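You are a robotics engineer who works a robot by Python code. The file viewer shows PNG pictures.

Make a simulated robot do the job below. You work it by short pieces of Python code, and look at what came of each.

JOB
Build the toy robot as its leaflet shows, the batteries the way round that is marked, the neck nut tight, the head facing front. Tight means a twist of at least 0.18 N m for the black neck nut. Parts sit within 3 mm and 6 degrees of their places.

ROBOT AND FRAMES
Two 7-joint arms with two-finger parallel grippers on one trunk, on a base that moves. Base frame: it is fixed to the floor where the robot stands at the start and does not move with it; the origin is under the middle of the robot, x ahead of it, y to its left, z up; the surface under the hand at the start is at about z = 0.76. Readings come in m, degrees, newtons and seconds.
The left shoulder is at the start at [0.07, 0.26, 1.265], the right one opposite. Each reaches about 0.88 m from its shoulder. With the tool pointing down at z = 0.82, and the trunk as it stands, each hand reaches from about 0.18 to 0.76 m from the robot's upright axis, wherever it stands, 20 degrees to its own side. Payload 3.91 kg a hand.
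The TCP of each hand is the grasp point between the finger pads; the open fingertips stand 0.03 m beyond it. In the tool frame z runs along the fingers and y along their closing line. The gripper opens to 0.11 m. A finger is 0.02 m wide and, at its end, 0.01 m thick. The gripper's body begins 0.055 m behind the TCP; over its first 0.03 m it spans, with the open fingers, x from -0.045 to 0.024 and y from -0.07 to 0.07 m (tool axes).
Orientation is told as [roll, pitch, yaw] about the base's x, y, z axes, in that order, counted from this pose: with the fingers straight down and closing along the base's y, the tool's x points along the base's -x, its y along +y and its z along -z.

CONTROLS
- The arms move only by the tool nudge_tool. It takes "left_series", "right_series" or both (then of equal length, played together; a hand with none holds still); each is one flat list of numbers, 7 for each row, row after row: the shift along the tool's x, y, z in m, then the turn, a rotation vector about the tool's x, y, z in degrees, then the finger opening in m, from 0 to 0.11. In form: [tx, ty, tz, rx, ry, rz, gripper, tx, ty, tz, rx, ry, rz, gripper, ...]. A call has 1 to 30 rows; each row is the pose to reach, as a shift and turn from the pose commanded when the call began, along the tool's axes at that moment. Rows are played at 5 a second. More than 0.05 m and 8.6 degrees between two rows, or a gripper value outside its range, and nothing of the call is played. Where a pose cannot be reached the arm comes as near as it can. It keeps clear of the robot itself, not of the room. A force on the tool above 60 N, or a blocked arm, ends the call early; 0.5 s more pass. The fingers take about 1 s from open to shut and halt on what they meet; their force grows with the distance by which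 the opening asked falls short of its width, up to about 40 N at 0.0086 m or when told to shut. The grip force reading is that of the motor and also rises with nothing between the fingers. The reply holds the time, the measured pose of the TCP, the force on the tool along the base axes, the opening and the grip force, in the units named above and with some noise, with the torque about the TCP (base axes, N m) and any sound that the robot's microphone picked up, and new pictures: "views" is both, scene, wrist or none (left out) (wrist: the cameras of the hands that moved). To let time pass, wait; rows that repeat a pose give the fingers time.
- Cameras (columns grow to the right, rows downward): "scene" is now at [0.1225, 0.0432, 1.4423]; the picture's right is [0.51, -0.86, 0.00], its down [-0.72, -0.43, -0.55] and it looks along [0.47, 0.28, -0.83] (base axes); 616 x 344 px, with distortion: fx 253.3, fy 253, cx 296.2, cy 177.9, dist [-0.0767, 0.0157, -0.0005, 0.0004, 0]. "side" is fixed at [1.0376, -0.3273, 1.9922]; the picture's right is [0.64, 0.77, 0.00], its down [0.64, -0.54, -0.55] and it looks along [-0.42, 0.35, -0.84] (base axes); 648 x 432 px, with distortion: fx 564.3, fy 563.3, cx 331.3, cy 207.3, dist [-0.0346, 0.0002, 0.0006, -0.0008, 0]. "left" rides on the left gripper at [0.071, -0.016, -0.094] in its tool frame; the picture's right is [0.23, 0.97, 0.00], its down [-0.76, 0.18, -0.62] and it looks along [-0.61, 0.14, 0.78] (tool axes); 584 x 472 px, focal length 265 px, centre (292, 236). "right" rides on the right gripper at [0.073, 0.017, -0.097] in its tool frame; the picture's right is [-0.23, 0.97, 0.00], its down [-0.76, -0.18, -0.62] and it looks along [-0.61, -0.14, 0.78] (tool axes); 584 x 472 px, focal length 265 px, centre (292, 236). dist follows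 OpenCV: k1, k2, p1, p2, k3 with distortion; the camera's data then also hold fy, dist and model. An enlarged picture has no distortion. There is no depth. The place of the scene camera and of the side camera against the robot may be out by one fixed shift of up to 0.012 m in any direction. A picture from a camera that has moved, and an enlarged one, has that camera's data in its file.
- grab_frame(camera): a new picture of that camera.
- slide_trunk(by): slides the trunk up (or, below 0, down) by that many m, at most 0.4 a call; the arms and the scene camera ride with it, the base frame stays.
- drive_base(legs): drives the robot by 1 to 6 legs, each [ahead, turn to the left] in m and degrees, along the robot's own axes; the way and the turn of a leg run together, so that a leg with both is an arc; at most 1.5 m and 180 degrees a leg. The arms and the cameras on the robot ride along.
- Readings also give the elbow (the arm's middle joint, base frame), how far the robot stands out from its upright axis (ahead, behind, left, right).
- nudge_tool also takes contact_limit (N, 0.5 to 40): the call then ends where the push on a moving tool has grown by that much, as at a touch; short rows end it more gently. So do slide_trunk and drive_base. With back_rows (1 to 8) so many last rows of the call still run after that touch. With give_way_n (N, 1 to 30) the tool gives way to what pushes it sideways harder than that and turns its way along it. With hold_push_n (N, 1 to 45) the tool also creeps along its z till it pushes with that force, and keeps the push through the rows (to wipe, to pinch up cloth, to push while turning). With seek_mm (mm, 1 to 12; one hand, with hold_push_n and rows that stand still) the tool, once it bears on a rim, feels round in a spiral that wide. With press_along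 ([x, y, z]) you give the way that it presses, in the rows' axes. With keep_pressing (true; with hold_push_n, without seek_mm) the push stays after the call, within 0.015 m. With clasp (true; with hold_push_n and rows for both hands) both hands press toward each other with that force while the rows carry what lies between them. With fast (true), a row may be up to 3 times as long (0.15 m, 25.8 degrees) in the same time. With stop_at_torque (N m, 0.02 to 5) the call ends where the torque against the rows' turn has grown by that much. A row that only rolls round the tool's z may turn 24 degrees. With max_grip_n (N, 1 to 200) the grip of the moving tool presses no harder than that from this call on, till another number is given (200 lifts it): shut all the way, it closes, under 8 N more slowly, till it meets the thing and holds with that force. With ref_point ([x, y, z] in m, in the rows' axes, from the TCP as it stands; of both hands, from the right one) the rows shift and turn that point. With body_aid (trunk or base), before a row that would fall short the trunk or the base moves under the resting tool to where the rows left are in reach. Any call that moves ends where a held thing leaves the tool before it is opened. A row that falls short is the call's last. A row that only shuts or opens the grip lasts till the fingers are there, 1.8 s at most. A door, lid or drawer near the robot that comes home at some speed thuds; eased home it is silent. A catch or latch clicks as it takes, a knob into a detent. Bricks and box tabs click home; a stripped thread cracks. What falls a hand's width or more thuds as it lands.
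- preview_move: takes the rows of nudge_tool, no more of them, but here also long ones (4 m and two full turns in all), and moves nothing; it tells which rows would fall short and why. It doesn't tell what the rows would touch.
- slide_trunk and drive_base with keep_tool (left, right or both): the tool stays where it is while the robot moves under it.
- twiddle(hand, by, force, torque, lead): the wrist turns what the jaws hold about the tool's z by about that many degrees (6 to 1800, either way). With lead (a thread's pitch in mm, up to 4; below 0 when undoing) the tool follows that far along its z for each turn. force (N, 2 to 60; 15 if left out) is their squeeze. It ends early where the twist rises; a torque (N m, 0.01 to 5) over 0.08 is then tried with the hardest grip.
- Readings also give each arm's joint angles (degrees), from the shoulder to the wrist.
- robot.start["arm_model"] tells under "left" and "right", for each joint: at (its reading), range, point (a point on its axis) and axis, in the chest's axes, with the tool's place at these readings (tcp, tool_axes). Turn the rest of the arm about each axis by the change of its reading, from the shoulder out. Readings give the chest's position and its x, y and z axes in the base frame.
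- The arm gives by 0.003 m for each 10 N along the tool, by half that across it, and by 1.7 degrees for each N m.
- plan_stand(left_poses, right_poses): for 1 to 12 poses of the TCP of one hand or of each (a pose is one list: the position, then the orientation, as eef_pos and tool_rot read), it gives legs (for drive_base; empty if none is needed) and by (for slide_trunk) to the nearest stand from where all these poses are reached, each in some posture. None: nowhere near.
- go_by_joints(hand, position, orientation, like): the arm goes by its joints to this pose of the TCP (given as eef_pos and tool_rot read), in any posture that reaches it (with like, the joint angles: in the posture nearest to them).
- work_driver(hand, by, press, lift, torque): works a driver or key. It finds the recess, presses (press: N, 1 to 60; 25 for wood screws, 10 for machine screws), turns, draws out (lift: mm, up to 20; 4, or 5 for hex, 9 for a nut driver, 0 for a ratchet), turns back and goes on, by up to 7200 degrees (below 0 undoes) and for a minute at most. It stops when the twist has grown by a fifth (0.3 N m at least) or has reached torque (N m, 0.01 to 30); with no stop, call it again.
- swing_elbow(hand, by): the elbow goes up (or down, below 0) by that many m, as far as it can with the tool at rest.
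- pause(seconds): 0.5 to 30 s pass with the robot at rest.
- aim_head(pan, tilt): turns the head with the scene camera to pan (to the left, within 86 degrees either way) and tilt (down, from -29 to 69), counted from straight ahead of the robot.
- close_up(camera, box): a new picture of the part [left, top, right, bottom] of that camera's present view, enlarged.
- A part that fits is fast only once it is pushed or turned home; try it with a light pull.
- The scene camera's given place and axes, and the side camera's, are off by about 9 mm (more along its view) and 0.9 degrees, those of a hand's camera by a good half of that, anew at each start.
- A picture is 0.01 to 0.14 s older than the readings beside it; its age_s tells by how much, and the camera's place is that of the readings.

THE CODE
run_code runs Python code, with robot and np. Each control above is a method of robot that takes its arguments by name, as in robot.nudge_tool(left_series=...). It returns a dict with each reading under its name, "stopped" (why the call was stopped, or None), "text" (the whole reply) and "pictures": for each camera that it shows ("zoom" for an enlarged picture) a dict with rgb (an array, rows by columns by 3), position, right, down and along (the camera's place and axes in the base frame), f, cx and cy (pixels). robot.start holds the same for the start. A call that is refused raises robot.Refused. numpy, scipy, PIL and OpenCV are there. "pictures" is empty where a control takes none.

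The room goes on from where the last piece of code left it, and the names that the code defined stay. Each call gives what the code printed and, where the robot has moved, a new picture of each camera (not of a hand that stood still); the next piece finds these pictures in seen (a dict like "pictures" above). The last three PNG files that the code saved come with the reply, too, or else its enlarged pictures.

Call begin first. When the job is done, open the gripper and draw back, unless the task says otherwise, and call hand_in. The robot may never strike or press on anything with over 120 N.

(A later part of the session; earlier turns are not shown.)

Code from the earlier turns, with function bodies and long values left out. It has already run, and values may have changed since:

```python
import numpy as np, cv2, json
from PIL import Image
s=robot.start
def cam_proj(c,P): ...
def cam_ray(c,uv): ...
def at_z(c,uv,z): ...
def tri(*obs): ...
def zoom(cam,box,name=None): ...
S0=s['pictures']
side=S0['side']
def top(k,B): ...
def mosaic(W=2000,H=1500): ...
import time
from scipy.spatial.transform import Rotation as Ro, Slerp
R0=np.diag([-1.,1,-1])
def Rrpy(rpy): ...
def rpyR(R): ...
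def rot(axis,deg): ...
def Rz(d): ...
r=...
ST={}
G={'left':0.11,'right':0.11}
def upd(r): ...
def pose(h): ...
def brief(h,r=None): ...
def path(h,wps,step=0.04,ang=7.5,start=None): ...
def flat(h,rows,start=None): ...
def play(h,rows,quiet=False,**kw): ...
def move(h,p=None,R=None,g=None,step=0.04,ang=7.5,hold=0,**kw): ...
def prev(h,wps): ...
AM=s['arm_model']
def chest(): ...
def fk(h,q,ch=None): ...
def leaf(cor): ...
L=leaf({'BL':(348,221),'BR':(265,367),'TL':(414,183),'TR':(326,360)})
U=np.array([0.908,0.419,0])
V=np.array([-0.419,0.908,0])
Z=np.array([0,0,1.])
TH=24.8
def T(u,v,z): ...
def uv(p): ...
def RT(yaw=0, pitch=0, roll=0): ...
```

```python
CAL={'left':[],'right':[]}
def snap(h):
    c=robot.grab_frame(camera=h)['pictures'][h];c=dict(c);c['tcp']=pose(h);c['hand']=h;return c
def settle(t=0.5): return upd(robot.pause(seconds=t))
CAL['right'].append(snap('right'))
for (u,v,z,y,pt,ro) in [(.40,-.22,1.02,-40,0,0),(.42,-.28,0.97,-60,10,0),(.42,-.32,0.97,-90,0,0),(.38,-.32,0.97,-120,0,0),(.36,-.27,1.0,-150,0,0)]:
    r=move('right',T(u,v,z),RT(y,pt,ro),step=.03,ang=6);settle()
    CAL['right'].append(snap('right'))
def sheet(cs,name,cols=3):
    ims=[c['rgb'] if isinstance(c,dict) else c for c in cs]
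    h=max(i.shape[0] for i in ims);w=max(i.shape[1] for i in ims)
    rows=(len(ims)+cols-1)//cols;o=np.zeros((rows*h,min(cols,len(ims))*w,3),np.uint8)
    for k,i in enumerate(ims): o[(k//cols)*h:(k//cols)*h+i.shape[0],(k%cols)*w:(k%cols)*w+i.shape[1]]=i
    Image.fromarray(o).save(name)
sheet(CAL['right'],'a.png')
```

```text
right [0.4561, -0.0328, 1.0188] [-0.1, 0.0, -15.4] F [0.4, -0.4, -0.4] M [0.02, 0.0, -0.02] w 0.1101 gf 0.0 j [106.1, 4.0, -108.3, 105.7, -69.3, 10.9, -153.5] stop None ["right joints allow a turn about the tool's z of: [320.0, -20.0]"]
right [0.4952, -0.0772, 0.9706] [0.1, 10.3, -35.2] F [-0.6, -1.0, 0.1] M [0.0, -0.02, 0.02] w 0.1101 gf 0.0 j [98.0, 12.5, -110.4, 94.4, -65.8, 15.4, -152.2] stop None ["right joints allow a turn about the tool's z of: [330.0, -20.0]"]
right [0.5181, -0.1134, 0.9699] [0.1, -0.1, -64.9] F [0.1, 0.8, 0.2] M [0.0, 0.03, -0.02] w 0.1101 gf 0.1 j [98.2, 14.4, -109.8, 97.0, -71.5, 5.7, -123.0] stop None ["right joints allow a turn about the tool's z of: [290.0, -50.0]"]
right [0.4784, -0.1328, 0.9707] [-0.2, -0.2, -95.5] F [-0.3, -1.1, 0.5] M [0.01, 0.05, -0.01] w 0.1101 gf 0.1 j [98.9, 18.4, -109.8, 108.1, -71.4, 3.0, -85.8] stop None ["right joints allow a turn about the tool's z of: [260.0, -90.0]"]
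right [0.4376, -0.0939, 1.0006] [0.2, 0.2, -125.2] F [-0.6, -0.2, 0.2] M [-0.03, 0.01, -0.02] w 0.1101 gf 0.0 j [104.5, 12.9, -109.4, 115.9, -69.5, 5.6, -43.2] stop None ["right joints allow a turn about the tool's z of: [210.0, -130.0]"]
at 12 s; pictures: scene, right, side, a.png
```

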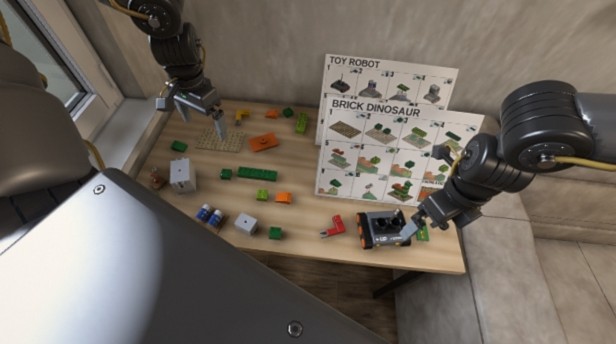

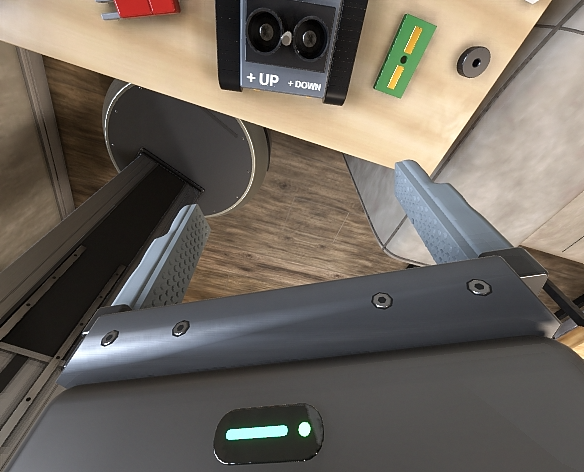

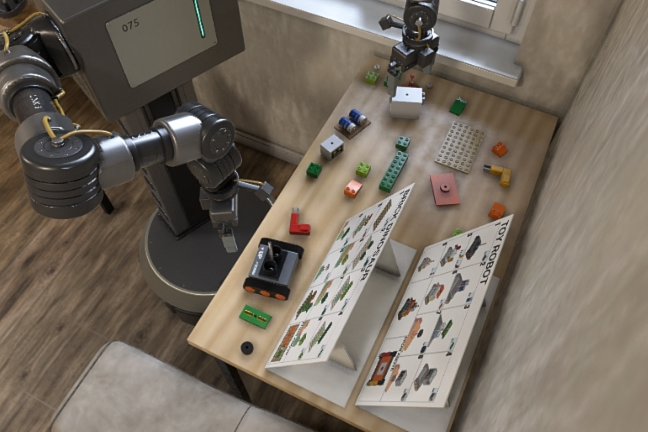

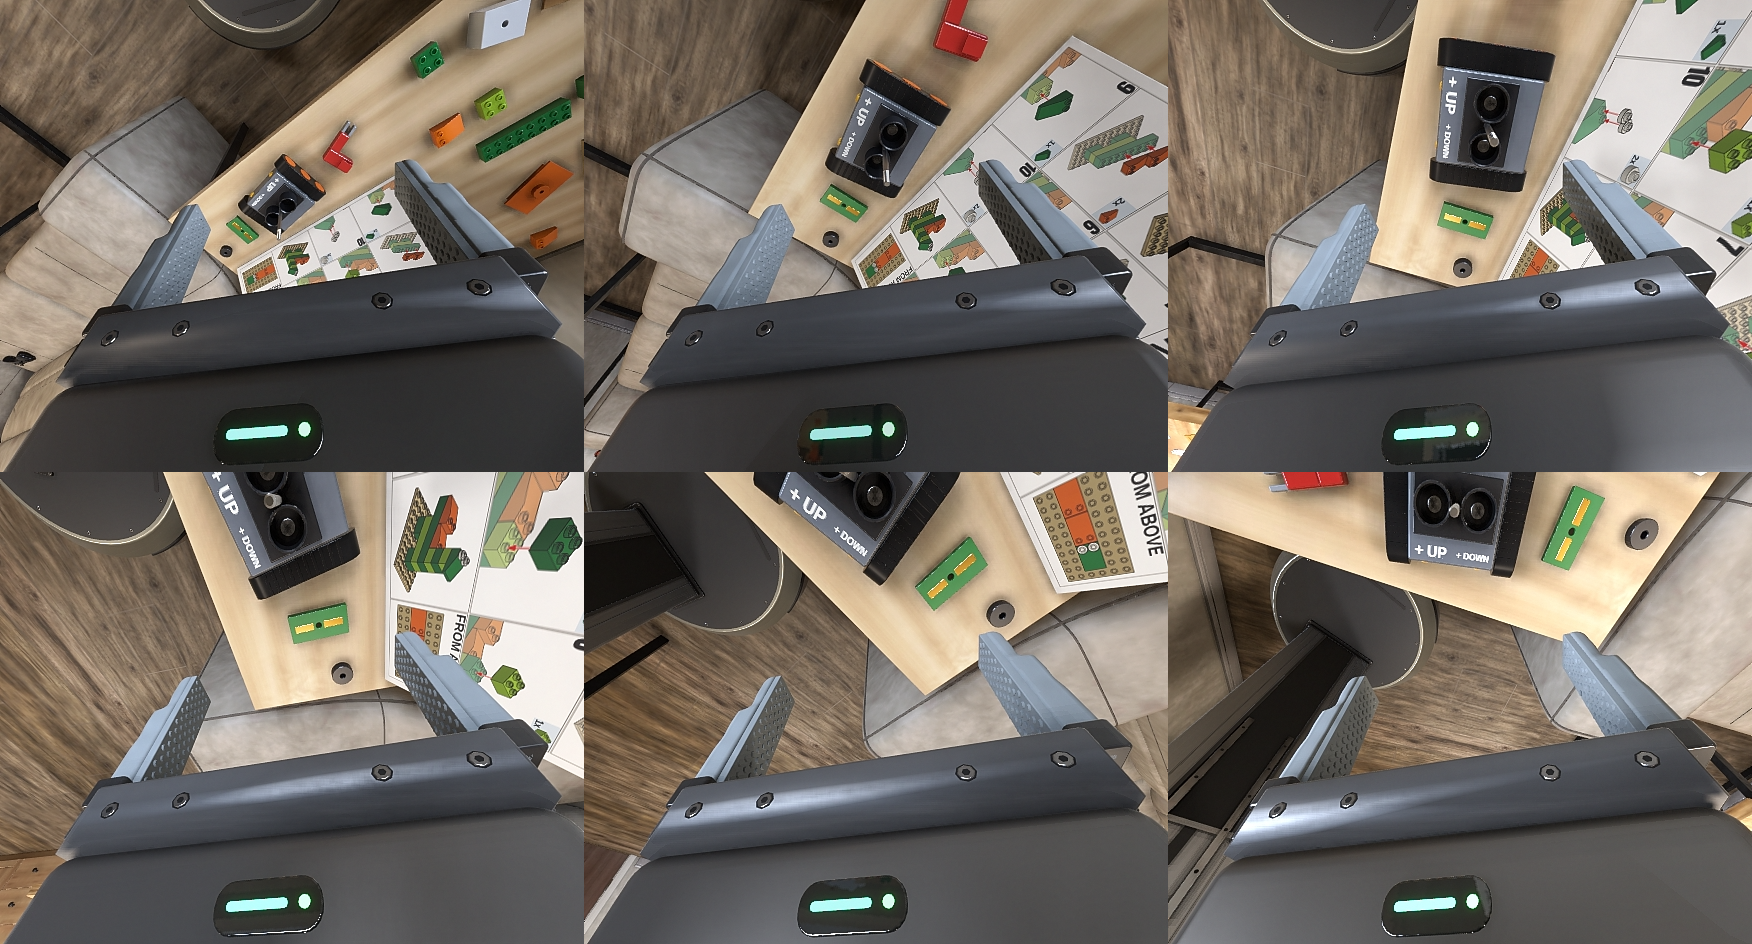

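```python
for (u,v,z,y,pt,ro) in [(.42,-.30,1.02,-170,0,0),(.44,-.28,1.02,-140,15,0),(.46,-.25,1.03,-115,20,0),(.47,-.28,1.0,-90,20,15),(.46,-.28,1.0,-90,-10,-20),(.46,-.25,1.0,-65,-10,-15),(.47,-.30,1.0,-50,-20,0),(.46,-.32,0.97,-45,0,0),(.42,-.34,0.92,-60,-10,-10),(.42,-.36,0.92,-80,-10,-15),(.44,-.3,1.08,-70,0,0)]:
    r=move('right',T(u,v,z),RT(y,pt,ro),step=.03,ang=6,quiet=True);settle()
    print(np.round(pose('right')[0]-T(u,v,z),4),ST['right_joint angles'])
    CAL['right'].append(snap('right'))
sheet([cv2.resize(c['rgb'][:330],None,fx=.7,fy=.7) for c in CAL['right'][6:]],'a.png',4)
```

```text
[ 0.0019  0.0005 -0.0007] [106.9, 11.9, -113.0, 100.6, -67.8, 12.7, -36.9]
[ 0.0012 -0.0011 -0.0007] [105.3, 17.9, -111.8, 106.1, -55.7, 3.5, -66.0]
[ 0.0001 -0.      0.0013] [105.7, 15.8, -112.6, 99.9, -48.9, 13.2, -92.3]
[-0.0014  0.0005 -0.0004] [103.0, 20.2, -117.3, 101.0, -40.6, 6.0, -119.3]
[-0.0006 -0.0004  0.0011] [107.4, -15.7, -137.3, 66.1, -70.5, 46.0, -130.6]
[ 0.0001 -0.0005 -0.0006] [109.5, -15.5, -130.1, 76.8, -69.4, 30.7, -143.0]
[ 0.0012 -0.0008 -0.0012] [113.3, -3.2, -130.1, 99.0, -57.7, 0.8, -145.6]
[-0.001   0.0016  0.0002] [108.3, 4.9, -130.8, 90.4, -50.4, 17.7, -164.7]
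[ 0.0011 -0.0005  0.0008] [103.0, -0.1, -133.1, 92.2, -61.0, 9.2, -145.2]
[-0.001   0.0003  0.0005] [98.7, 0.9, -129.9, 80.7, -69.8, 18.4, -137.0]
[-0.0009  0.0011 -0.0008] [115.0, 9.3, -114.9, 96.5, -67.1, 21.9, -138.5]
at 34 s; pictures: scene, right, side, a.png
```

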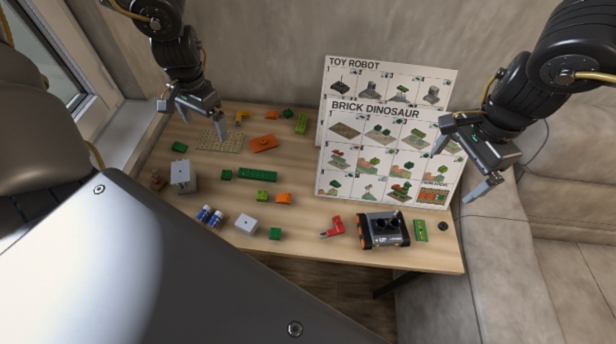

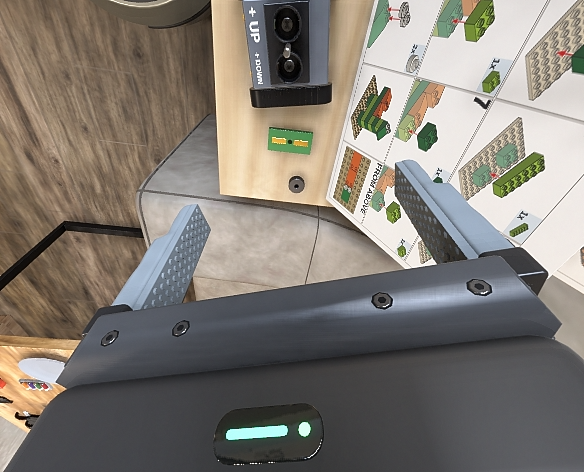

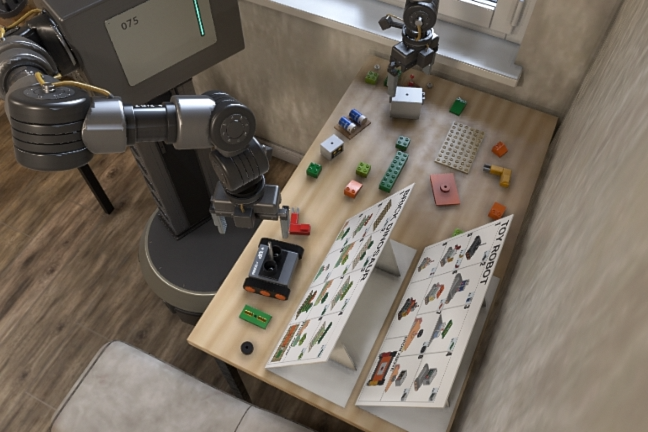

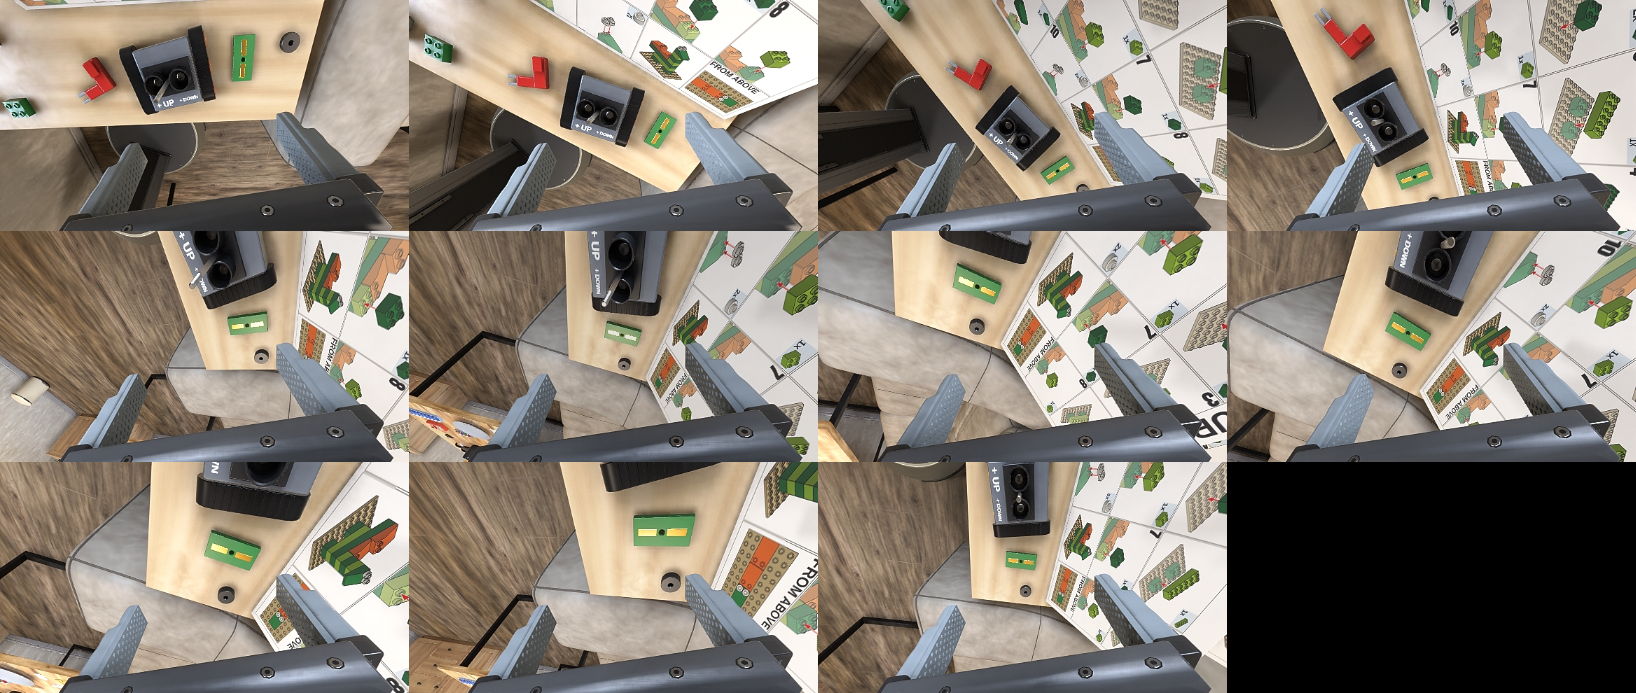

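```python
from scipy.optimize import least_squares
print(cv2.__version__)
def camR(c):
    M=np.array([c['right'],c['down'],c['along']],float).T
    u_,_,vt=np.linalg.svd(M);return u_@vt
COR={'left':np.zeros(6),'right':np.zeros(6)}
def fix(c,h=None,x=None):
    h=h or c['hand'];x=COR[h] if x is None else x
    R=camR(c);R2=R@Ro.from_rotvec(x[3:6]).as_matrix()
    d=dict(c);d.update(position=np.array(c['position'])+R@x[:3],right=R2[:,0],down=R2[:,1],along=R2[:,2]);return d
try: sift=cv2.SIFT_create(nfeatures=3000,contrastThreshold=0.02,enable_precise_upscale=True)
except Exception as e: print(e);sift=cv2.SIFT_create(nfeatures=3000,contrastThreshold=0.02)
def handmask(h):
    m=np.full((472,584),255,np.uint8)
    poly=np.array([[0,472],[0,440],[55,370],[80,305],[150,225],[190,195],[215,215],[200,288],[420,258],[385,190],[392,150],[425,155],[530,245],[570,320],[584,350],[584,472]])
    if h=='left': poly=np.c_[584-poly[:,0],poly[:,1]+3]
    cv2.fillPoly(m,[poly.astype(np.int32)],0);return cv2.erode(m,np.ones((9,9),np.uint8))
def feats(c):
    g=cv2.cvtColor(c['rgb'],cv2.COLOR_RGB2GRAY);k,d=sift.detectAndCompute(g,handmask(c['hand']))
    d=np.sqrt(d/(d.sum(1,keepdims=True)+1e-9))
    return np.array([p.pt for p in k])+0.5,d.astype(np.float32)
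def calib(h,cs):
    F=[feats(c) for c in cs];bf=cv2.BFMatcher();I=[];J=[];A=[];B=[]
    for i in range(len(cs)):
        for j in range(i+1,len(cs)):
            if np.linalg.norm(cs[i]['position']-cs[j]['position'])<0.02: continue
            for m,n in bf.knnMatch(F[i][1],F[j][1],k=2):
                if m.distance<0.72*n.distance: I.append(i);J.append(j);A.append(F[i][0][m.queryIdx]);B.append(F[j][0][m.trainIdx])
    I,J,A,B=map(np.array,(I,J,A,B))
    Rs=np.array([camR(c) for c in cs]);Ps=np.array([c['position'] for c in cs]);f=cs[0]['f']
    def res(x,sel,full=False):
        ff=f*(1+(x[6] if len(x)>6 else 0))
        R=Rs@Ro.from_rotvec(x[3:6]).as_matrix();P=Ps+Rs@x[:3]
        a=np.c_[(A[sel]-[292,236])/ff,np.ones(sel.sum())];b=np.c_[(B[sel]-[292,236])/ff,np.ones(sel.sum())]
        da=np.einsum('nij,nj->ni',R[I[sel]],a);db=np.einsum('nij,nj->ni',R[J[sel]],b);t=P[J[sel]]-P[I[sel]]
        e=np.einsum('ni,ni->n',np.cross(da,db),t)
        ga=np.einsum('nji,nj->ni',R[I[sel]],np.cross(db,t))[:,:2];gb=np.einsum('nji,nj->ni',R[J[sel]],np.cross(t,da))[:,:2]
        return ff*e/np.sqrt((ga**2).sum(1)+(gb**2).sum(1))
    al=np.ones(len(I),bool);x=np.zeros(6)
    for thr,sc in((15,3),(4,.7),(1.2,.3)):
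        sel=np.abs(res(x,al))<thr
        o=least_squares(res,x,args=(sel,),loss='cauchy',f_scale=sc,x_scale=.001);x=o.x
        print(sel.sum(),len(sel),np.median(np.abs(o.fun)),x[:3]*1000,np.degrees(x[3:]))
    print('sd',np.sqrt(np.diag(np.linalg.inv(o.jac.T@o.jac)))*.3*1000)
    o2=least_squares(res,np.r_[x,0],args=(sel,),loss='cauchy',f_scale=.3,x_scale=.001);print('with f',o2.x[:3]*1000,np.degrees(o2.x[3:6]),o2.x[6],np.median(np.abs(o2.fun)))
    print([ (int(((I==k)|(J==k))[sel].sum()),round(float(np.median(np.abs(o.fun[((I==k)|(J==k))[sel]]))),2)) for k in range(len(cs))])
    return x
COR['right']=calib('right',CAL['right'])
for c in CAL['right'][:4]:
    p,R=c['tcp'];print(R.T@(c['position']-p),R.T@(fix(c)['position']-p))
```

```text
4.12.0
8207 8782 0.3337970754298112 [-1.1196  1.587  -6.6613] [ 0.3753  0.034  -0.1988]
8019 8782 0.3119147184547755 [-1.0961  1.3828 -6.9008] [ 0.3356  0.0413 -0.2257]
7443 8782 0.2805004417537534 [-1.066   1.2358 -7.0847] [ 0.3047  0.0472 -0.2473]
sd [0.0525 0.0646 0.0756 0.1175 0.1268 0.1252]
with f [-1.0351  1.4017 -7.5912] [ 0.3364  0.0429 -0.2471] 0.0017582265977029335 0.278935923332545
[(320, 0.23), (560, 0.28), (1387, 0.25), (1368, 0.42), (908, 0.22), (825, 0.24), (450, 0.29), (638, 0.33), (551, 0.35), (933, 0.28), (1078, 0.27), (1108, 0.26), (464, 0.31), (838, 0.29), (805, 0.38), (1009, 0.2), (1644, 0.31)]
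[ 0.0747  0.0174 -0.0974] [ 0.0783  0.0172 -0.1037]
[ 0.0746  0.0177 -0.0979] [ 0.0782  0.0175 -0.1042]
[ 0.0742  0.0167 -0.0976] [ 0.0778  0.0164 -0.1039]
[ 0.0725  0.0161 -0.0971] [ 0.0761  0.0158 -0.1034]
at 34 s; pictures: none, as the robot has not moved
```

```python
for c in CAL['right']:
    p,R=c['tcp'];print(R.T@(c['position']-p),np.round(np.degrees(Ro.from_matrix(R.T@camR(c)).as_rotvec()),2),np.round(rpyR(R)),c['age_s'])
off=np.mean([c['tcp'][1].T@(c['position']-c['tcp'][0]) for c in CAL['right']],0)
Rc=Ro.from_matrix([c['tcp'][1].T@camR(c) for c in CAL['right']]).mean().as_matrix()
alt=[]
for c in CAL['right']:
    p,R=c['tcp'];d=dict(c);M=R@Rc;d.update(position=p+R@off,right=M[:,0],down=M[:,1],along=M[:,2]);alt.append(d)
calib('right',alt)
```

```text
[ 0.0747  0.0174 -0.0974] [-27.4  -34.5   98.89] [-0.  0.  0.] 0.012
[ 0.0746  0.0177 -0.0979] [-27.34 -34.52  98.72] [ -0.  -0. -15.] 0.029
[ 0.0742  0.0167 -0.0976] [-27.46 -34.49  98.66] [  0.  10. -35.] 0.024
[ 0.0725  0.0161 -0.0971] [-27.31 -34.54  98.7 ] [  0.  -0. -65.] 0.017
[ 0.0718  0.0151 -0.0981] [-27.48 -34.35  98.84] [ -0.  -0. -95.] 0.044
[ 0.0744  0.0174 -0.0978] [-27.3  -34.48  98.71] [   0.    0. -125.] 0.022
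[ 0.0711  0.0172 -0.098 ] [-27.19 -34.56  98.63] [   0.    0. -145.] 0.034
[ 0.0736  0.0152 -0.0979] [-27.37 -34.52  98.67] [  -0.   15. -115.] 0.028
[ 0.0748  0.0141 -0.0979] [-27.52 -34.52  98.74] [  0.  20. -90.] 0.022
[ 0.0728  0.0167 -0.0983] [-27.29 -34.54  98.83] [ 15.  20. -66.] 0.017
[ 0.0739  0.016  -0.0983] [-27.38 -34.54  98.69] [-20. -10. -65.] 0.043
[ 0.0728  0.0165 -0.0979] [-27.28 -34.39  98.74] [-16. -10. -40.] 0.02
[ 0.0747  0.0174 -0.0989] [-27.38 -34.67  98.75] [  0. -20. -26.] 0.015
[ 0.073   0.0164 -0.0969] [-27.38 -34.58  98.74] [  0.  -0. -20.] 0.026
[ 0.0759  0.0166 -0.0977] [-27.48 -34.35  98.81] [-10. -10. -35.] 0.021
[ 0.0728  0.0157 -0.0967] [-27.31 -34.51  98.64] [-15. -10. -55.] 0.033
[ 0.0713  0.0163 -0.0981] [-27.15 -34.69  98.93] [  0.  -0. -45.] 0.02
8200 8782 0.4596112083758789 [-0.5645  1.9726 -6.1627] [ 0.2628 -0.0539 -0.2515]
8016 8782 0.43509818357733143 [-0.7128  1.8771 -6.0108] [ 0.2845 -0.0329 -0.2325]
7188 8782 0.38012498306089504 [-0.8437  1.9639 -5.5435] [ 0.327  -0.0246 -0.203 ]
sd [0.0595 0.0704 0.0894 0.1391 0.1495 0.1485]
with f [-0.8326  1.5669 -4.4834] [ 0.2408 -0.034  -0.1932] -0.004029336288113075 0.3725555681695954
[(308, 0.51), (561, 0.41), (1292, 0.55), (1293, 0.5), (857, 0.37), (818, 0.25), (451, 0.25), (629, 0.33), (507, 0.38), (880, 0.38), (1095, 0.29), (1092, 0.42), (438, 0.34), (818, 0.39), (769, 0.45), (1002, 0.3), (1566, 0.39)]
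at 34 s; pictures: none, as the robot has not moved
```

```python
def chk(h):
    c=snap(h);p,R=c['tcp'];P,_,_=fk(h,ST[h+'_joint angles'])
    print(p,'cam',c['position'],'off',R.T@(c['position']-p),'fk-p',P-p,ST['chest position'],ST['robot x, y, heading'])
    return c
tt=[]
for i in range(2): settle(1);tt.append(chk('right'))
for d in ([0.01,0,0],[0.01,0,0],[-0.01,0,0],[-0.01,0,0],[0,0,0],[0,.01,0],[0,-.01,0]):
    upd(robot.nudge_tool(right_series=d+[0,0,0,0.11]));print(d,ST['right_eef_pos']);settle(1);tt.append(chk('right'))
from skimage import __version__
```

```text
[ 0.5243 -0.0869  1.0791] cam [ 0.4849 -0.0243  1.1766] off [ 0.0713  0.0163 -0.0981] fk-p [ 0.0014 -0.0006  0.0016] [0.0007, 0.0008, 1.2674] [-0.0006, 0.0016, 0.0]
[ 0.5244 -0.0869  1.0791] cam [ 0.4849 -0.0244  1.1766] off [ 0.0713  0.0162 -0.0981] fk-p [ 0.0013 -0.0006  0.0015] [0.0007, 0.0008, 1.2674] [-0.0006, 0.0016, 0.0]
[0.01, 0, 0] [0.519, -0.0804, 1.0792]
[ 0.5192 -0.0809  1.079 ] cam [ 0.4766 -0.0154  1.1761] off [ 0.0756  0.0161 -0.0977] fk-p [-0.0017 -0.0003  0.0001] [-0.0002, 0.0002, 1.2667] [-0.0006, 0.0016, 0.0]
[0.01, 0, 0] [0.511, -0.0735, 1.0795]
[ 0.5111 -0.0737  1.0795] cam [ 0.4714 -0.0088  1.1758] off [ 0.0732  0.0177 -0.0969] fk-p [-0.0005  0.0004  0.0001] [-0.0002, 0.0003, 1.2667] [-0.0006, 0.0016, 0.0]
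[-0.01, 0, 0] [0.5188, -0.0798, 1.0782]
[ 0.5192 -0.0801  1.0782] cam [ 0.4795 -0.0152  1.1748] off [ 0.0732  0.0177 -0.0972] fk-p [-0.0006 -0.0005  0.0005] [-0.0001, 0.0001, 1.2667] [-0.0006, 0.0016, 0.0]
[-0.01, 0, 0] [0.5263, -0.0878, 1.0791]
[ 0.5263 -0.0885  1.0794] cam [ 0.485  -0.0232  1.175 ] off [ 0.0746  0.0169 -0.0962] fk-p [-0.0002 -0.0001 -0.0008] [0.0009, 0.0001, 1.2668] [-0.0006, 0.0016, 0.0]
[0, 0, 0] [0.5262, -0.0885, 1.0794]
[ 0.5262 -0.0885  1.0794] cam [ 0.485  -0.0232  1.175 ] off [ 0.0745  0.0168 -0.0963] fk-p [ 0.0004 -0.0001 -0.0006] [0.0009, 0.0001, 1.2668] [-0.0006, 0.0016, 0.0]
[0, 0.01, 0] [0.5338, -0.0803, 1.0791]
[ 0.5338 -0.0805  1.0794] cam [ 0.492  -0.0169  1.1768] off [ 0.0737  0.0153 -0.098 ] fk-p [-0.0017 -0.0003 -0.0009] [-0.0004, -0.0001, 1.2657] [-0.0006, 0.0016, 0.0]
[0, -0.01, 0] [0.5256, -0.0884, 1.0793]
[ 0.5271 -0.0868  1.0804] cam [ 0.4852 -0.0242  1.1765] off [ 0.0731  0.0144 -0.0967] fk-p [-0.0018 -0.0002  0.0002] [-0.0005, 0.0003, 1.2669] [-0.0006, 0.0016, 0.0]
Traceback (most recent call last):
  File "code12", line 10, in <module>
    from skimage import __version__
ModuleNotFoundError: No module named 'skimage'
at 47 s; pictures: scene, side
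```

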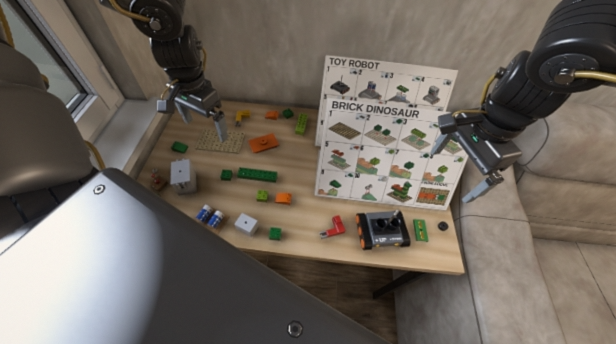

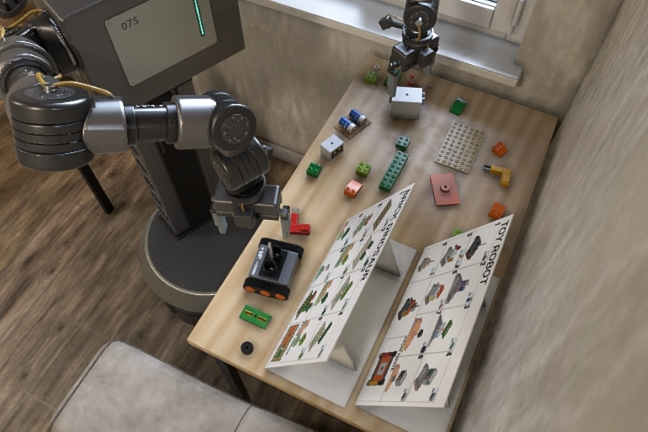

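```python
from scipy.sparse import lil_matrix
def tracks(cs,h,thr=2.0):
    F=[feats(c) for c in cs];bf=cv2.BFMatcher();fc=[fix(c,h) for c in cs];par={}
    def find(a):
        while par.setdefault(a,a)!=a: par[a]=par[par[a]];a=par[a]
        return a
    def rays(c,p): 
        d=np.c_[(p-[292,236])/c['f'],np.ones(len(p))]@camR(c).T;return d/np.linalg.norm(d,axis=1,keepdims=True)
    RY=[rays(c,f[0]) for c,f in zip(fc,F)]
    for i in range(len(cs)):
        for j in range(i+1,len(cs)):
            t=fc[j]['position']-fc[i]['position']
            for m,n in bf.knnMatch(F[i][1],F[j][1],k=2):
                if m.distance<0.72*n.distance:
                    nn=np.cross(t,RY[i][m.queryIdx]);e=abs(nn@RY[j][m.trainIdx])/np.linalg.norm(nn)*265
                    if e<thr+2 or np.linalg.norm(t)<.015: par[find((i,m.queryIdx))]=find((j,m.trainIdx))
    gs={}
    for a in list(par): gs.setdefault(find(a),[]).append(a)
    out=[]
    for g in gs.values():
        if len(g)<3 or len({a[0] for a in g})<len(g): continue
        A=np.zeros((3,3));b=np.zeros(3)
        for i,k in g:
            M=np.eye(3)-np.outer(RY[i][k],RY[i][k]);A+=M;b+=M@fc[i]['position']
        if np.linalg.eigvalsh(A)[0]<0.005: continue
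        P=np.linalg.solve(A,b)
        if max(np.linalg.norm(cam_proj(fc[i],P)[0]-F[i][0][k]) for i,k in g)<3.5: out.append((P,[(i,F[i][0][k],F[i][1][k]) for i,k in g]))
    return out
def skew(v):
    z=np.zeros(v.shape[:-1]);return np.stack([np.stack([z,-v[...,2],v[...,1]],-1),np.stack([v[...,2],z,-v[...,0]],-1),np.stack([-v[...,1],v[...,0],z],-1)],-2)
from scipy.sparse import coo_matrix
from scipy.sparse.linalg import spsolve
def BA(cs,h,tr,sp=0.0006,sr=0.001,px=0.25):
    n=len(cs);off=np.mean([c['tcp'][1].T@(c['position']-c['tcp'][0]) for c in cs],0)
    Rc=Ro.from_matrix([c['tcp'][1].T@camR(c) for c in cs]).mean().as_matrix()
    Pn=np.array([(c['position']+c['tcp'][0]+c['tcp'][1]@off)/2 for c in cs]);Rn=np.array([Ro.from_matrix([camR(c),c['tcp'][1]@Rc]).mean().as_matrix() for c in cs])
    x=COR[h].copy();X=np.array([t[0] for t in tr]);P=Pn+Rn@x[:3];R=Rn@Ro.from_rotvec(x[3:]).as_matrix()
    ci=np.array([o[0] for t in tr for o in t[1]]);pi=np.array([k for k,t in enumerate(tr) for o in t[1]]);ob=np.array([o[1] for t in tr for o in t[1]]);f=cs[0]['f'];m=len(ci)
    for it in range(15):
        Y=np.einsum('nji,nj->ni',R[ci],X[pi]-P[ci]);e=f*Y[:,:2]/Y[:,2:]+[292,236]-ob
        w=1/px/np.sqrt(1+(e**2).sum(1)/(0.5 if it>3 else 2)**2)
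        D=np.zeros((m,2,3));D[:,0,0]=D[:,1,1]=f/Y[:,2];D[:,:,2]=-f*Y[:,:2]/Y[:,2:]**2;D*=w[:,None,None]
        JX=D@R[ci].transpose(0,2,1);JR=D@skew(Y)
        rr=[];cc=[];vv=[]
        for Jb,c0 in((-JX,6+6*ci),(JR,9+6*ci),(JX,6+6*n+3*pi)):
            for a in range(2):
                for b in range(3): rr.append(2*np.arange(m)+a);cc.append(c0+b);vv.append(Jb[:,a,b])
        ep=np.einsum('nji,nj->ni',Rn,P-Pn)-x[:3];er=Ro.from_matrix(Rn.transpose(0,2,1)@R).as_rotvec()-x[3:]
        for a in range(3):
            ro=2*m+6*np.arange(n)+a
            for b in range(3): rr.append(ro);cc.append(6+6*np.arange(n)+b);vv.append(Rn[:,b,a]/sp)
            rr+= [ro,ro+3,ro+3];cc+=[np.full(n,a),9+6*np.arange(n)+a,np.full(n,3+a)];vv+=[np.full(n,-1/sp),np.full(n,1/sr),np.full(n,-1/sr)]
        J=coo_matrix((np.concatenate(vv),(np.concatenate(rr),np.concatenate(cc)))).tocsr()
        r_=np.r_[(e*w[:,None]).ravel(),np.c_[ep/sp,er/sr].ravel()];H=(J.T@J).tocsc()
        d=-spsolve(H,J.T@r_);x+=d[:6];dc=d[6:6+6*n].reshape(n,6);P=P+dc[:,:3];R=R@Ro.from_rotvec(dc[:,3:]).as_matrix();X=X+d[6+6*n:].reshape(-1,3)
    print('px',np.median(np.linalg.norm(e,axis=1)),m,len(X),'x',x[:3]*1e3,np.degrees(x[3:]),'prior res',ep.std(0)*1e3,np.degrees(er.std(0)))
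    E=np.zeros((H.shape[0],6));E[:6,:6]=np.eye(6);print('sd',np.sqrt(np.diag(spsolve(H,E)[:6]))*1e3)
    for nm,Q in (('cam',np.array([c['position'] for c in cs])),('tcp',np.array([c['tcp'][0]+c['tcp'][1]@off for c in cs]))):
        print(nm,(P-Rn@x[:3]-Q).std(0)*1e3)
    out=[]
    for c,p_,R_ in zip(cs,P,R):
        d=dict(c);d.update(position=p_,right=R_[:,0],down=R_[:,1],along=R_[:,2]);out.append(d)
    HE=(off+Rc@x[:3],Rc@Ro.from_rotvec(x[3:]).as_matrix())
    print('off',off,'true',HE[0])
    return x,out,X,HE
trR=tracks(CAL['right'],'right');HE={}
COR['right'],VR,XR,HE['right']=BA(CAL['right'],'right',trR)
```

```text
px 0.19364719305370387 2457 493 x [-0.6842  1.4605 -6.1451] [ 0.3187  0.0068 -0.2531] prior res [0.3567 0.2705 0.3477] [0.0257 0.0423 0.0392]
sd [0.2789 0.4664 0.567  0.4577 0.7357 0.9014]
cam [0.6034 0.5146 0.5049]
tcp [0.6503 0.7286 0.3696]
off [ 0.0735  0.0164 -0.0978] true [ 0.0762  0.0163 -0.1035]
at 47 s; pictures: none, as the robot has not moved
```

```python
def meas(h): return np.array(ST[h+'_eef_pos'],float),Rrpy(ST[h+'_tool_rot'])
CMD={h:list(meas(h))+[1.0] for h in('left','right')}   # p,R,relative variance
def pose(h): return CMD[h][0].copy(),CMD[h][1].copy()
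def resync(h): CMD[h]=list(meas(h))+[1.0]
def filt(h,dist=0):
    p,R,v=CMD[h];pm,Rm=meas(h);v=v+0.005+(dist*2.0)**2;k=v/(v+1)
    if np.linalg.norm(pm-p)>0.004 or np.degrees(Ro.from_matrix(R.T@Rm).magnitude())>1: print('  ! off',h,pm-p,np.degrees(Ro.from_matrix(Rm@R.T).as_rotvec()));return
    CMD[h]=[p+k*(pm-p),R@Ro.from_rotvec(k*Ro.from_matrix(R.T@Rm).as_rotvec()).as_matrix(),v*(1-k)]
def play(h,rows,quiet=False,free=True,**kw):
    while rows:
        part,rows=rows[:30],rows[30:];p0=CMD[h][0]
        r=upd(robot.nudge_tool(**{h+'_series':flat(h,part)},**kw));G[h]=part[-1][2]
        if r['stopped']: resync(h);break
        if any(k in kw for k in('hold_push_n','give_way_n','seek_mm')): resync(h)
        else:
            CMD[h][0],CMD[h][1]=part[-1][0].copy(),Ro.from_matrix(part[-1][1]).as_matrix()
            if free: filt(h,np.linalg.norm(CMD[h][0]-p0))
    if not quiet or r['stopped']: brief(h,r)
    return r
def snap(h):
    c=dict(robot.grab_frame(camera=h)['pictures'][h]);c['tcp']=meas(h);c['cmd']=pose(h);c['hand']=h;return c
move('right',T(.36,-.48,1.08),RT(-70))
CAL['left']=[snap('left')]
LP=[(.48,.33,1.0,-25,10,0),(.42,.33,0.98,-50,0,0),(.42,.3,0.98,-90,0,0),(.40,.22,0.98,-120,10,0),(.40,.22,0.98,-160,10,0),(.42,.28,1.0,-200,10,0),(.45,.30,1.0,-235,0,0)]
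prev('left',[(T(u,v,z),RT(y,pt,ro)) for (u,v,z,y,pt,ro) in LP])
```

```text
! off right [-0.0046 -0.0005 -0.0015] [ 0.1436  0.4235 -0.1993]
right [0.5234, -0.2855, 1.0785] [-0.2, 0.4, -45.4] F [-0.3, 0.6, 1.1] M [0.0, -0.03, 0.0] w 0.1101 gf 0.1 j [119.4, 34.4, -123.9, 104.5, -68.2, 19.5, -158.0] stop None ["right joints allow a turn about the tool's z of: [330.0, -20.0]"]
left hand would fall short: row 4, 5, 6, 7 (row 4: joint 2, 4 at its end (1 is at the shoulder); short by 0.08 m and 31.0 degrees; another posture of the arm reaches the last pose; with body_aid the robot looks for a place from which the rows are in reach)
at 49 s; pictures: scene, right, side
```

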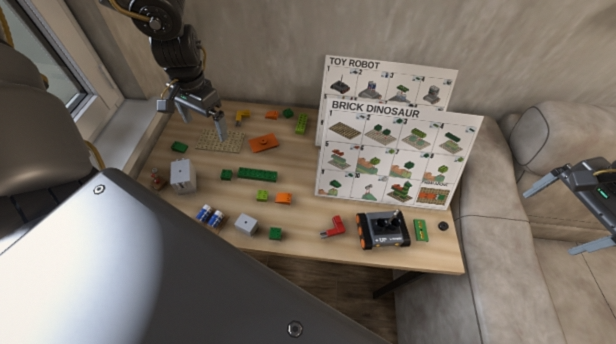

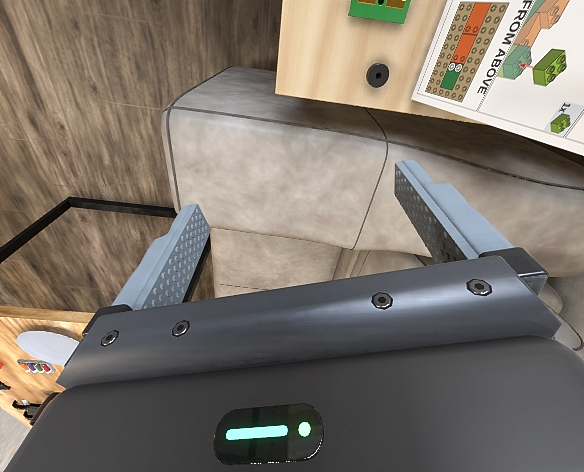

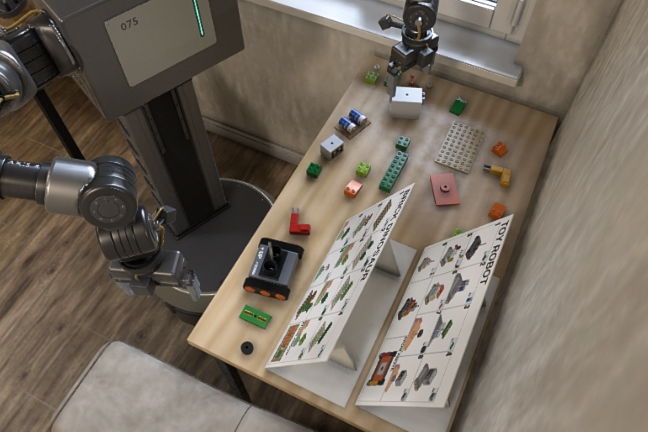

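```python
settle();resync('right')
def fkJ(h,q,cz=None):
    m=AM[h];R=np.eye(3);t=np.zeros(3);pts=[];ax=[]
    for i in range(7):
        a=np.array(m['axis'][i]);a=a/np.linalg.norm(a);p=np.array(m['point'][i])
        pts.append(R@p+t);ax.append(R@a)
        th=np.radians(q[i]-m['at'][i]);K=np.array([[0,-a[2],a[1]],[a[2],0,-a[0]],[-a[1],a[0],0]]);Ri=np.eye(3)+np.sin(th)*K+(1-np.cos(th))*K@K
        t=R@(p-Ri@p)+t;R=R@Ri
    cp,cR=chest();cp=cp.copy()
    if cz is not None: cp[2]=cz
    P=cR@(R@np.array(m['tcp'])+t)+cp;pts=np.array(pts)@cR.T+cp;ax=np.array(ax)@cR.T
    return P,cR@R@np.array(m['tool_axes']).T,pts,np.r_[np.cross(ax,P-pts).T,ax.T]
def ik(h,p,R,q0,cz=None,center=0.3,n=60):
    lim=np.array(AM[h]['range']);q=np.array(q0,float);mid=lim.mean(1);half=(lim[:,1]-lim[:,0])/2
    for it in range(n):
        P,Rr,pts,J=fkJ(h,q,cz);e=np.r_[p-P,Ro.from_matrix(R@Rr.T).as_rotvec()*.3];J=J*np.array([1,1,1,.3,.3,.3])[:,None]
        Ji=J.T@np.linalg.inv(J@J.T+1e-4*np.eye(6));dq=np.degrees(Ji@e)
        if it<n-8: dq+=(np.eye(7)-np.linalg.pinv(J)@J)@(-center*40*((q-mid)/half)**5*100/half)
        dq*=min(1,20/(np.abs(dq).max()+1e-9));q=np.clip(q+dq,lim[:,0],lim[:,1])
    P,Rr,pts,J=fkJ(h,q,cz);err=np.linalg.norm(p-P)+.3*Ro.from_matrix(R@Rr.T).magnitude()
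    return q,err,np.minimum(q-lim[:,0],lim[:,1]-q).min(),pts
rng=np.random.default_rng(0)
def postures(h,p,R,cz=None,N=24,show=True):
    lim=np.array(AM[h]['range']);out=[]
    for k in range(N):
        q,err,mg,pts=ik(h,p,R,ST[h+'_joint angles'] if k==0 else rng.uniform(lim[:,0],lim[:,1]),cz)
        if err<.002 and all(np.abs(q-o[0]).max()>25 for o in out): out.append((q,mg,pts))
    out.sort(key=lambda o:-o[1])
    if show:
        for q,mg,pts in out[:5]: print('  ',np.round(q),'mg',round(mg),'elbow uvz',np.round(uv(pts[3]),2),'j5',np.round(uv(pts[4]),2))
    return out
t0=time.time()
for cz in (1.265,1.38):
  for nm,p,R in [('chassis',T(.42,-.24,.9),RT(-90)),('bat',T(.393,.27,.8),RT(0)),('bat hi',T(.393,.27,.98),RT(0)),('head',T(.38,.165,.8),RT(0))]:
    print(cz,nm);postures('left',p,R,cz,N=14)
print(time.time()-t0)
```

```text
1.265 chassis
   [  91.   -9. -115.   81.  -66.    5.  116.] mg 14 elbow uvz [ 0.47 -0.03  1.26] j5 [ 0.41 -0.24  1.17]
1.265 bat
   [ 51.  74. -99. 129. -56. -36. 159.] mg 13 elbow uvz [0.42 0.48 1.18] j5 [0.44 0.29 1.05]
   [ 78.   3. 135. 128.  60. -36. 168.] mg 4 elbow uvz [0.52 0.09 1.17] j5 [0.44 0.28 1.05]
   [ -22.   13.   11.  129.   41. -115.  -20.] mg 0 elbow uvz [0.11 0.33 0.91] j5 [0.33 0.25 0.96]
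1.265 bat hi
1.265 head
   [  67.   50. -116.  131.  -64.  -39. -171.] mg 1 elbow uvz [0.5  0.36 1.15] j5 [0.43 0.16 1.05]
1.38 chassis
   [  72.  -10. -109.   63.  -68.   -8.   99.] mg 13 elbow uvz [ 0.45 -0.03  1.26] j5 [ 0.43 -0.24  1.17]
   [  25.  -15.  -44.   71.   38. -102.  -57.] mg 8 elbow uvz [0.28 0.02 1.07] j5 [ 0.36 -0.2   1.07]
   [  22.  -16.  -31.   74.   -6. -102.  -25.] mg 7 elbow uvz [0.27 0.03 1.06] j5 [ 0.39 -0.17  1.07]
1.38 bat
   [ 29.  65. -89. 108. -39. -36. 140.] mg 32 elbow uvz [0.4  0.46 1.22] j5 [0.43 0.3  1.05]
   [ -3.  58. -40. 107. -57. -42. 130.] mg 27 elbow uvz [0.32 0.48 1.16] j5 [0.43 0.31 1.05]
   [-15.  -4.  22. 107.  47. -93. -44.] mg 19 elbow uvz [0.1  0.22 1.01] j5 [0.34 0.22 0.99]
   [ -8. -14.  53. 108. -34. -93.   4.] mg 9 elbow uvz [0.11 0.16 1.01] j5 [0.32 0.28 0.99]
1.38 bat hi
   [ 89.   7. 133. 139.  60. -31. 157.] mg 5 elbow uvz [0.54 0.11 1.35] j5 [0.43 0.29 1.24]
   [ 63.  77. -99. 139. -69. -31. 172.] mg 0 elbow uvz [0.42 0.49 1.32] j5 [0.43 0.28 1.24]
1.38 head
   [-18.   3.  -3. 110.  44. -92. -15.] mg 23 elbow uvz [0.1  0.26 1.01] j5 [0.31 0.15 0.99]
   [ 22.  49. -68. 108. -64. -47. 153.] mg 19 elbow uvz [0.39 0.4  1.13] j5 [0.43 0.19 1.04]
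   [-16.  -9.  26. 110. -33. -92.  31.] mg 14 elbow uvz [0.08 0.2  1.01] j5 [0.31 0.2  0.99]
   [  65.  -22.  138.  110.   40.  -39. -145.] mg 1 elbow uvz [ 0.41 -0.04  1.21] j5 [0.42 0.14 1.05]
5.044313192367554
at 49 s; pictures: scene, side
```

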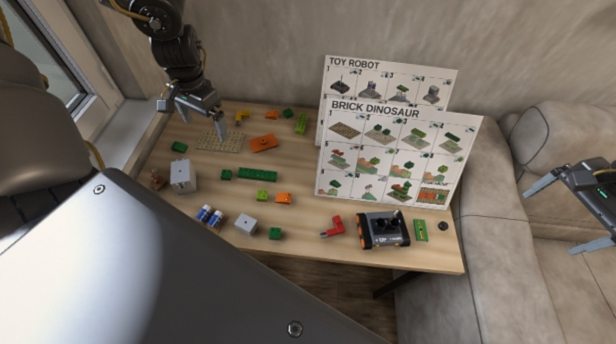

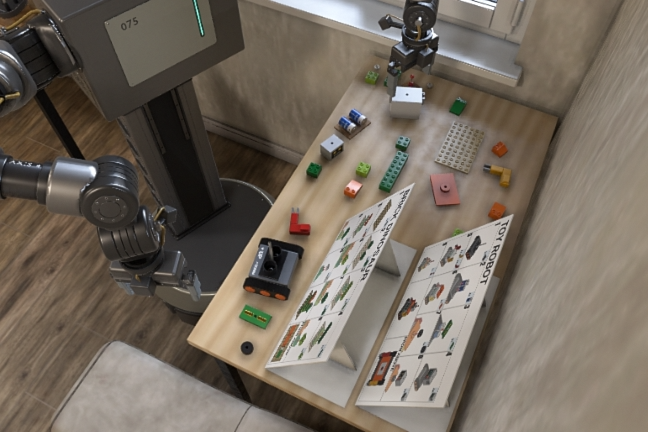

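```python
r=upd(robot.slide_trunk(by=0.12));settle();resync('left');resync('right');print(ST['text'])
LP=[(.50,.33,1.0,-25,10,0),(.44,.33,0.96,-50,0,0),(.44,.3,0.96,-90,0,0),(.42,.22,0.96,-120,10,0),(.42,.22,0.96,-160,10,0),(.42,.28,.96,-200,10,0),(.45,.30,.96,-235,0,0)]
prev('left',[(T(u,v,z),RT(y,pt,ro)) for (u,v,z,y,pt,ro) in LP])
print(uv(tri((side,(520,83)),(S0['scene'],(140,97)))[0]),tri((side,(520,83)),(S0['scene'],(140,97)))[1])
```

```text
time_s: 52.0
left_eef_pos: [0.3946, 0.4654, 1.1392]
left_tool_rot: [0.0, 0.0, 0.0]
left_ft_force: [-0.1, 1.0, 0.6]
left_mean force: [-0.28, 0.28, 0.08]
left_moment: [-0.02, -0.01, 0.0]
left_grip_width: 0.1099
left_gripper_force: 0.0
left_joint angles: [-36.0, 128.0, 8.8, 122.4, -46.8, 9.3, 141.4]
left_elbow: [0.234, 0.5542, 1.5545]
right_eef_pos: [0.5225, -0.2866, 1.1957]
right_tool_rot: [-0.2, 0.4, -45.4]
right_ft_force: [-0.2, 0.6, -0.1]
right_mean force: [0.4, -0.42, -0.01]
right_moment: [0.01, -0.02, 0.0]
right_grip_width: 0.1101
right_gripper_force: 0.0
right_joint angles: [119.7, 34.2, -124.1, 104.6, -68.2, 19.8, -157.9]
right_elbow: [0.3614, -0.452, 1.5333]
trunk travel left (down, up): [-0.895, 0.045]
robot x, y, heading: [-0.0006, 0.0016, 0.0]
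stands out: [0.582, 0.284, 0.639, 0.532]
chest position: [0.0004, 0.0004, 1.3837]
chest axes: [[1.0, 0.0, -0.0003], [0.0, 1.0, -0.0001], [0.0003, 0.0001, 1.0]]
head pan, tilt: [30.7, 56.6]
left hand would fall short: row 3, 4, 5, 6, 7 (row 3: joint 1 at its end (1 is at the shoulder); short by 0.01 m and 12.0 degrees; another posture of the arm reaches the last pose; with body_aid the robot looks for a place from which the rows are in reach)
[0.7886 0.5957 0.851 ] [0.0311 0.0311]
at 52 s; pictures: scene, right, left, side
```

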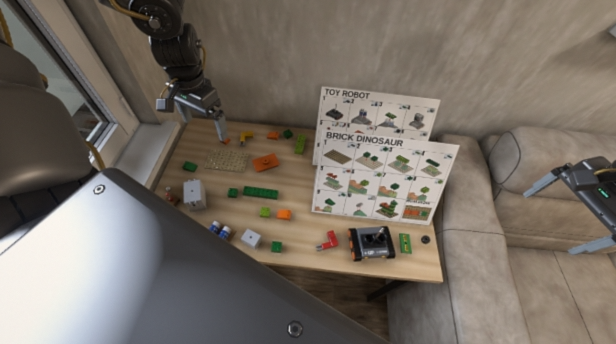

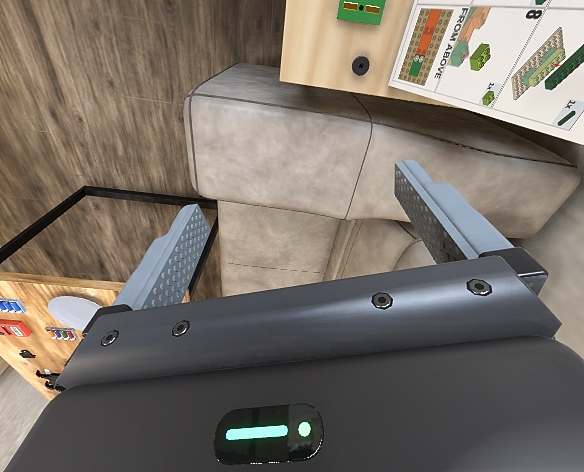

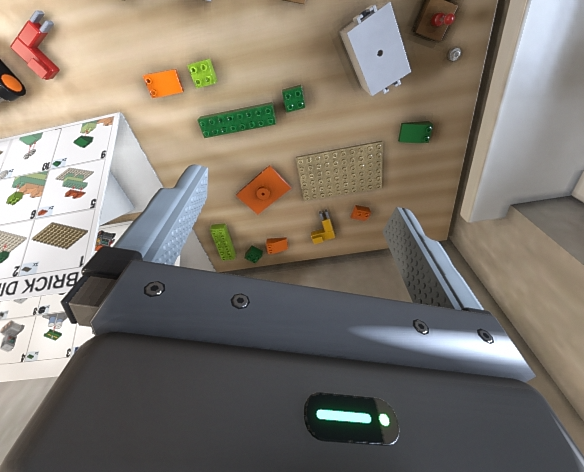

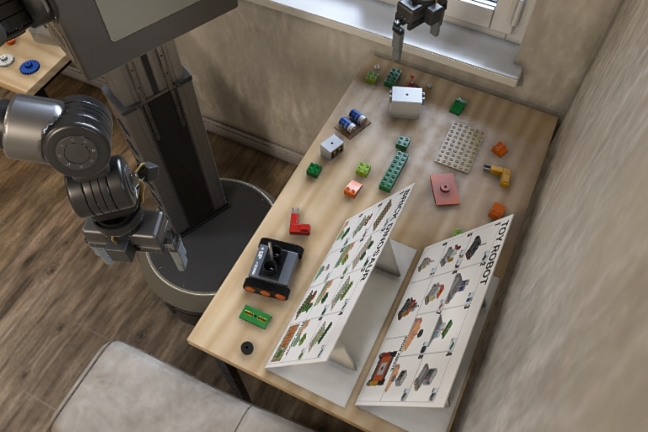

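```python
p,R=T(.50,.2,1.02),RT(-35)
o=postures('left',p,R)
q,err,mg,pts=ik('left',p,R,[50,60,-100,115,-55,-30,130]);print(q,err,mg)
def jpath(h,q1,n=8):
    q0=np.array(ST[h+'_joint angles'])
    for t in np.linspace(0,1,n):
        P,Rr,pts,J=fkJ(h,q0+(q1-q0)*t);print(np.round(uv(P),3),np.round(rpyR(Rr)),'elb',np.round(uv(pts[3]),2),'j5',np.round(uv(pts[4]),2))
jpath('left',q)
```

```text
[  91.   63. -116.  125.  -69.  -14.  140.] mg 15 elbow uvz [0.49 0.42 1.37] j5 [0.52 0.2  1.29]
   [101.  -9. 131. 126.  51. -12. 151.] mg 14 elbow uvz [0.5  0.02 1.43] j5 [0.52 0.2  1.29]
   [-65. 133.  21. 126. -39. -12. 142.] mg 1 elbow uvz [0.52 0.35 1.47] j5 [0.52 0.2  1.29]
[  91.214    62.4763 -116.2076  125.4142  -68.743   -13.772   140.0062] 2.8024045151914456e-16 15.257035673586444
[0.552 0.258 1.139] [-0. -0. -0.] elb [0.45 0.41 1.56] j5 [0.54 0.26 1.41]
[0.54  0.339 1.139] [ 0. -3. 13.] elb [0.39 0.48 1.54] j5 [0.52 0.34 1.41]
[0.509 0.371 1.107] [-4. -3. 22.] elb [0.35 0.52 1.5 ] j5 [0.49 0.39 1.37]
[0.48  0.355 1.06 ] [-9. -0. 24.] elb [0.34 0.55 1.43] j5 [0.48 0.4  1.32]
[0.464 0.307 1.021] [-13.   2.  21.] elb [0.35 0.54 1.37] j5 [0.48 0.37 1.28]
[0.459 0.251 1.001] [-14.   3.  12.] elb [0.4  0.51 1.34] j5 [0.5  0.31 1.26]
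[0.469 0.211 1.   ] [-10.   2.   1.] elb [0.45 0.47 1.34] j5 [0.51 0.25 1.26]
[0.5  0.2  1.02] [  0.   0. -10.] elb [0.49 0.42 1.37] j5 [0.52 0.2  1.29]
at 52 s; pictures: none, as the robot has not moved
```

```python
r=upd(robot.aim_head(pan=75,tilt=25))
Image.fromarray(r['pictures']['scene']['rgb']).save('a.png')
print(uv(tri((seen['left'],(461,218)),(S0['left'],(510,265)),(side,(520,83)))[0]),tri((seen['left'],(461,218)),(S0['left'],(510,265)),(side,(520,83)))[1])
print(tri((seen['scene'],(181,122)),(side,(520,83))),uv(tri((seen['scene'],(181,122)),(side,(520,83)))[0]))
print(uv(at_z(side,(516,44),.86)),uv(at_z(side,(400,15),.86)),uv(at_z(side,(521,66),.86)))
```

```text
[0.7862 0.5075 0.87  ] [0.008  0.0078 0.0138]
(array([0.5041, 0.7886, 0.8844]), array([0.0046, 0.0046])) [0.7881 0.5049 0.8844]
[0.7357 0.6939 0.86  ] [0.3751 0.6669 0.86  ] [0.7736 0.6078 0.86  ]
at 54 s; pictures: scene, side, a.png
```

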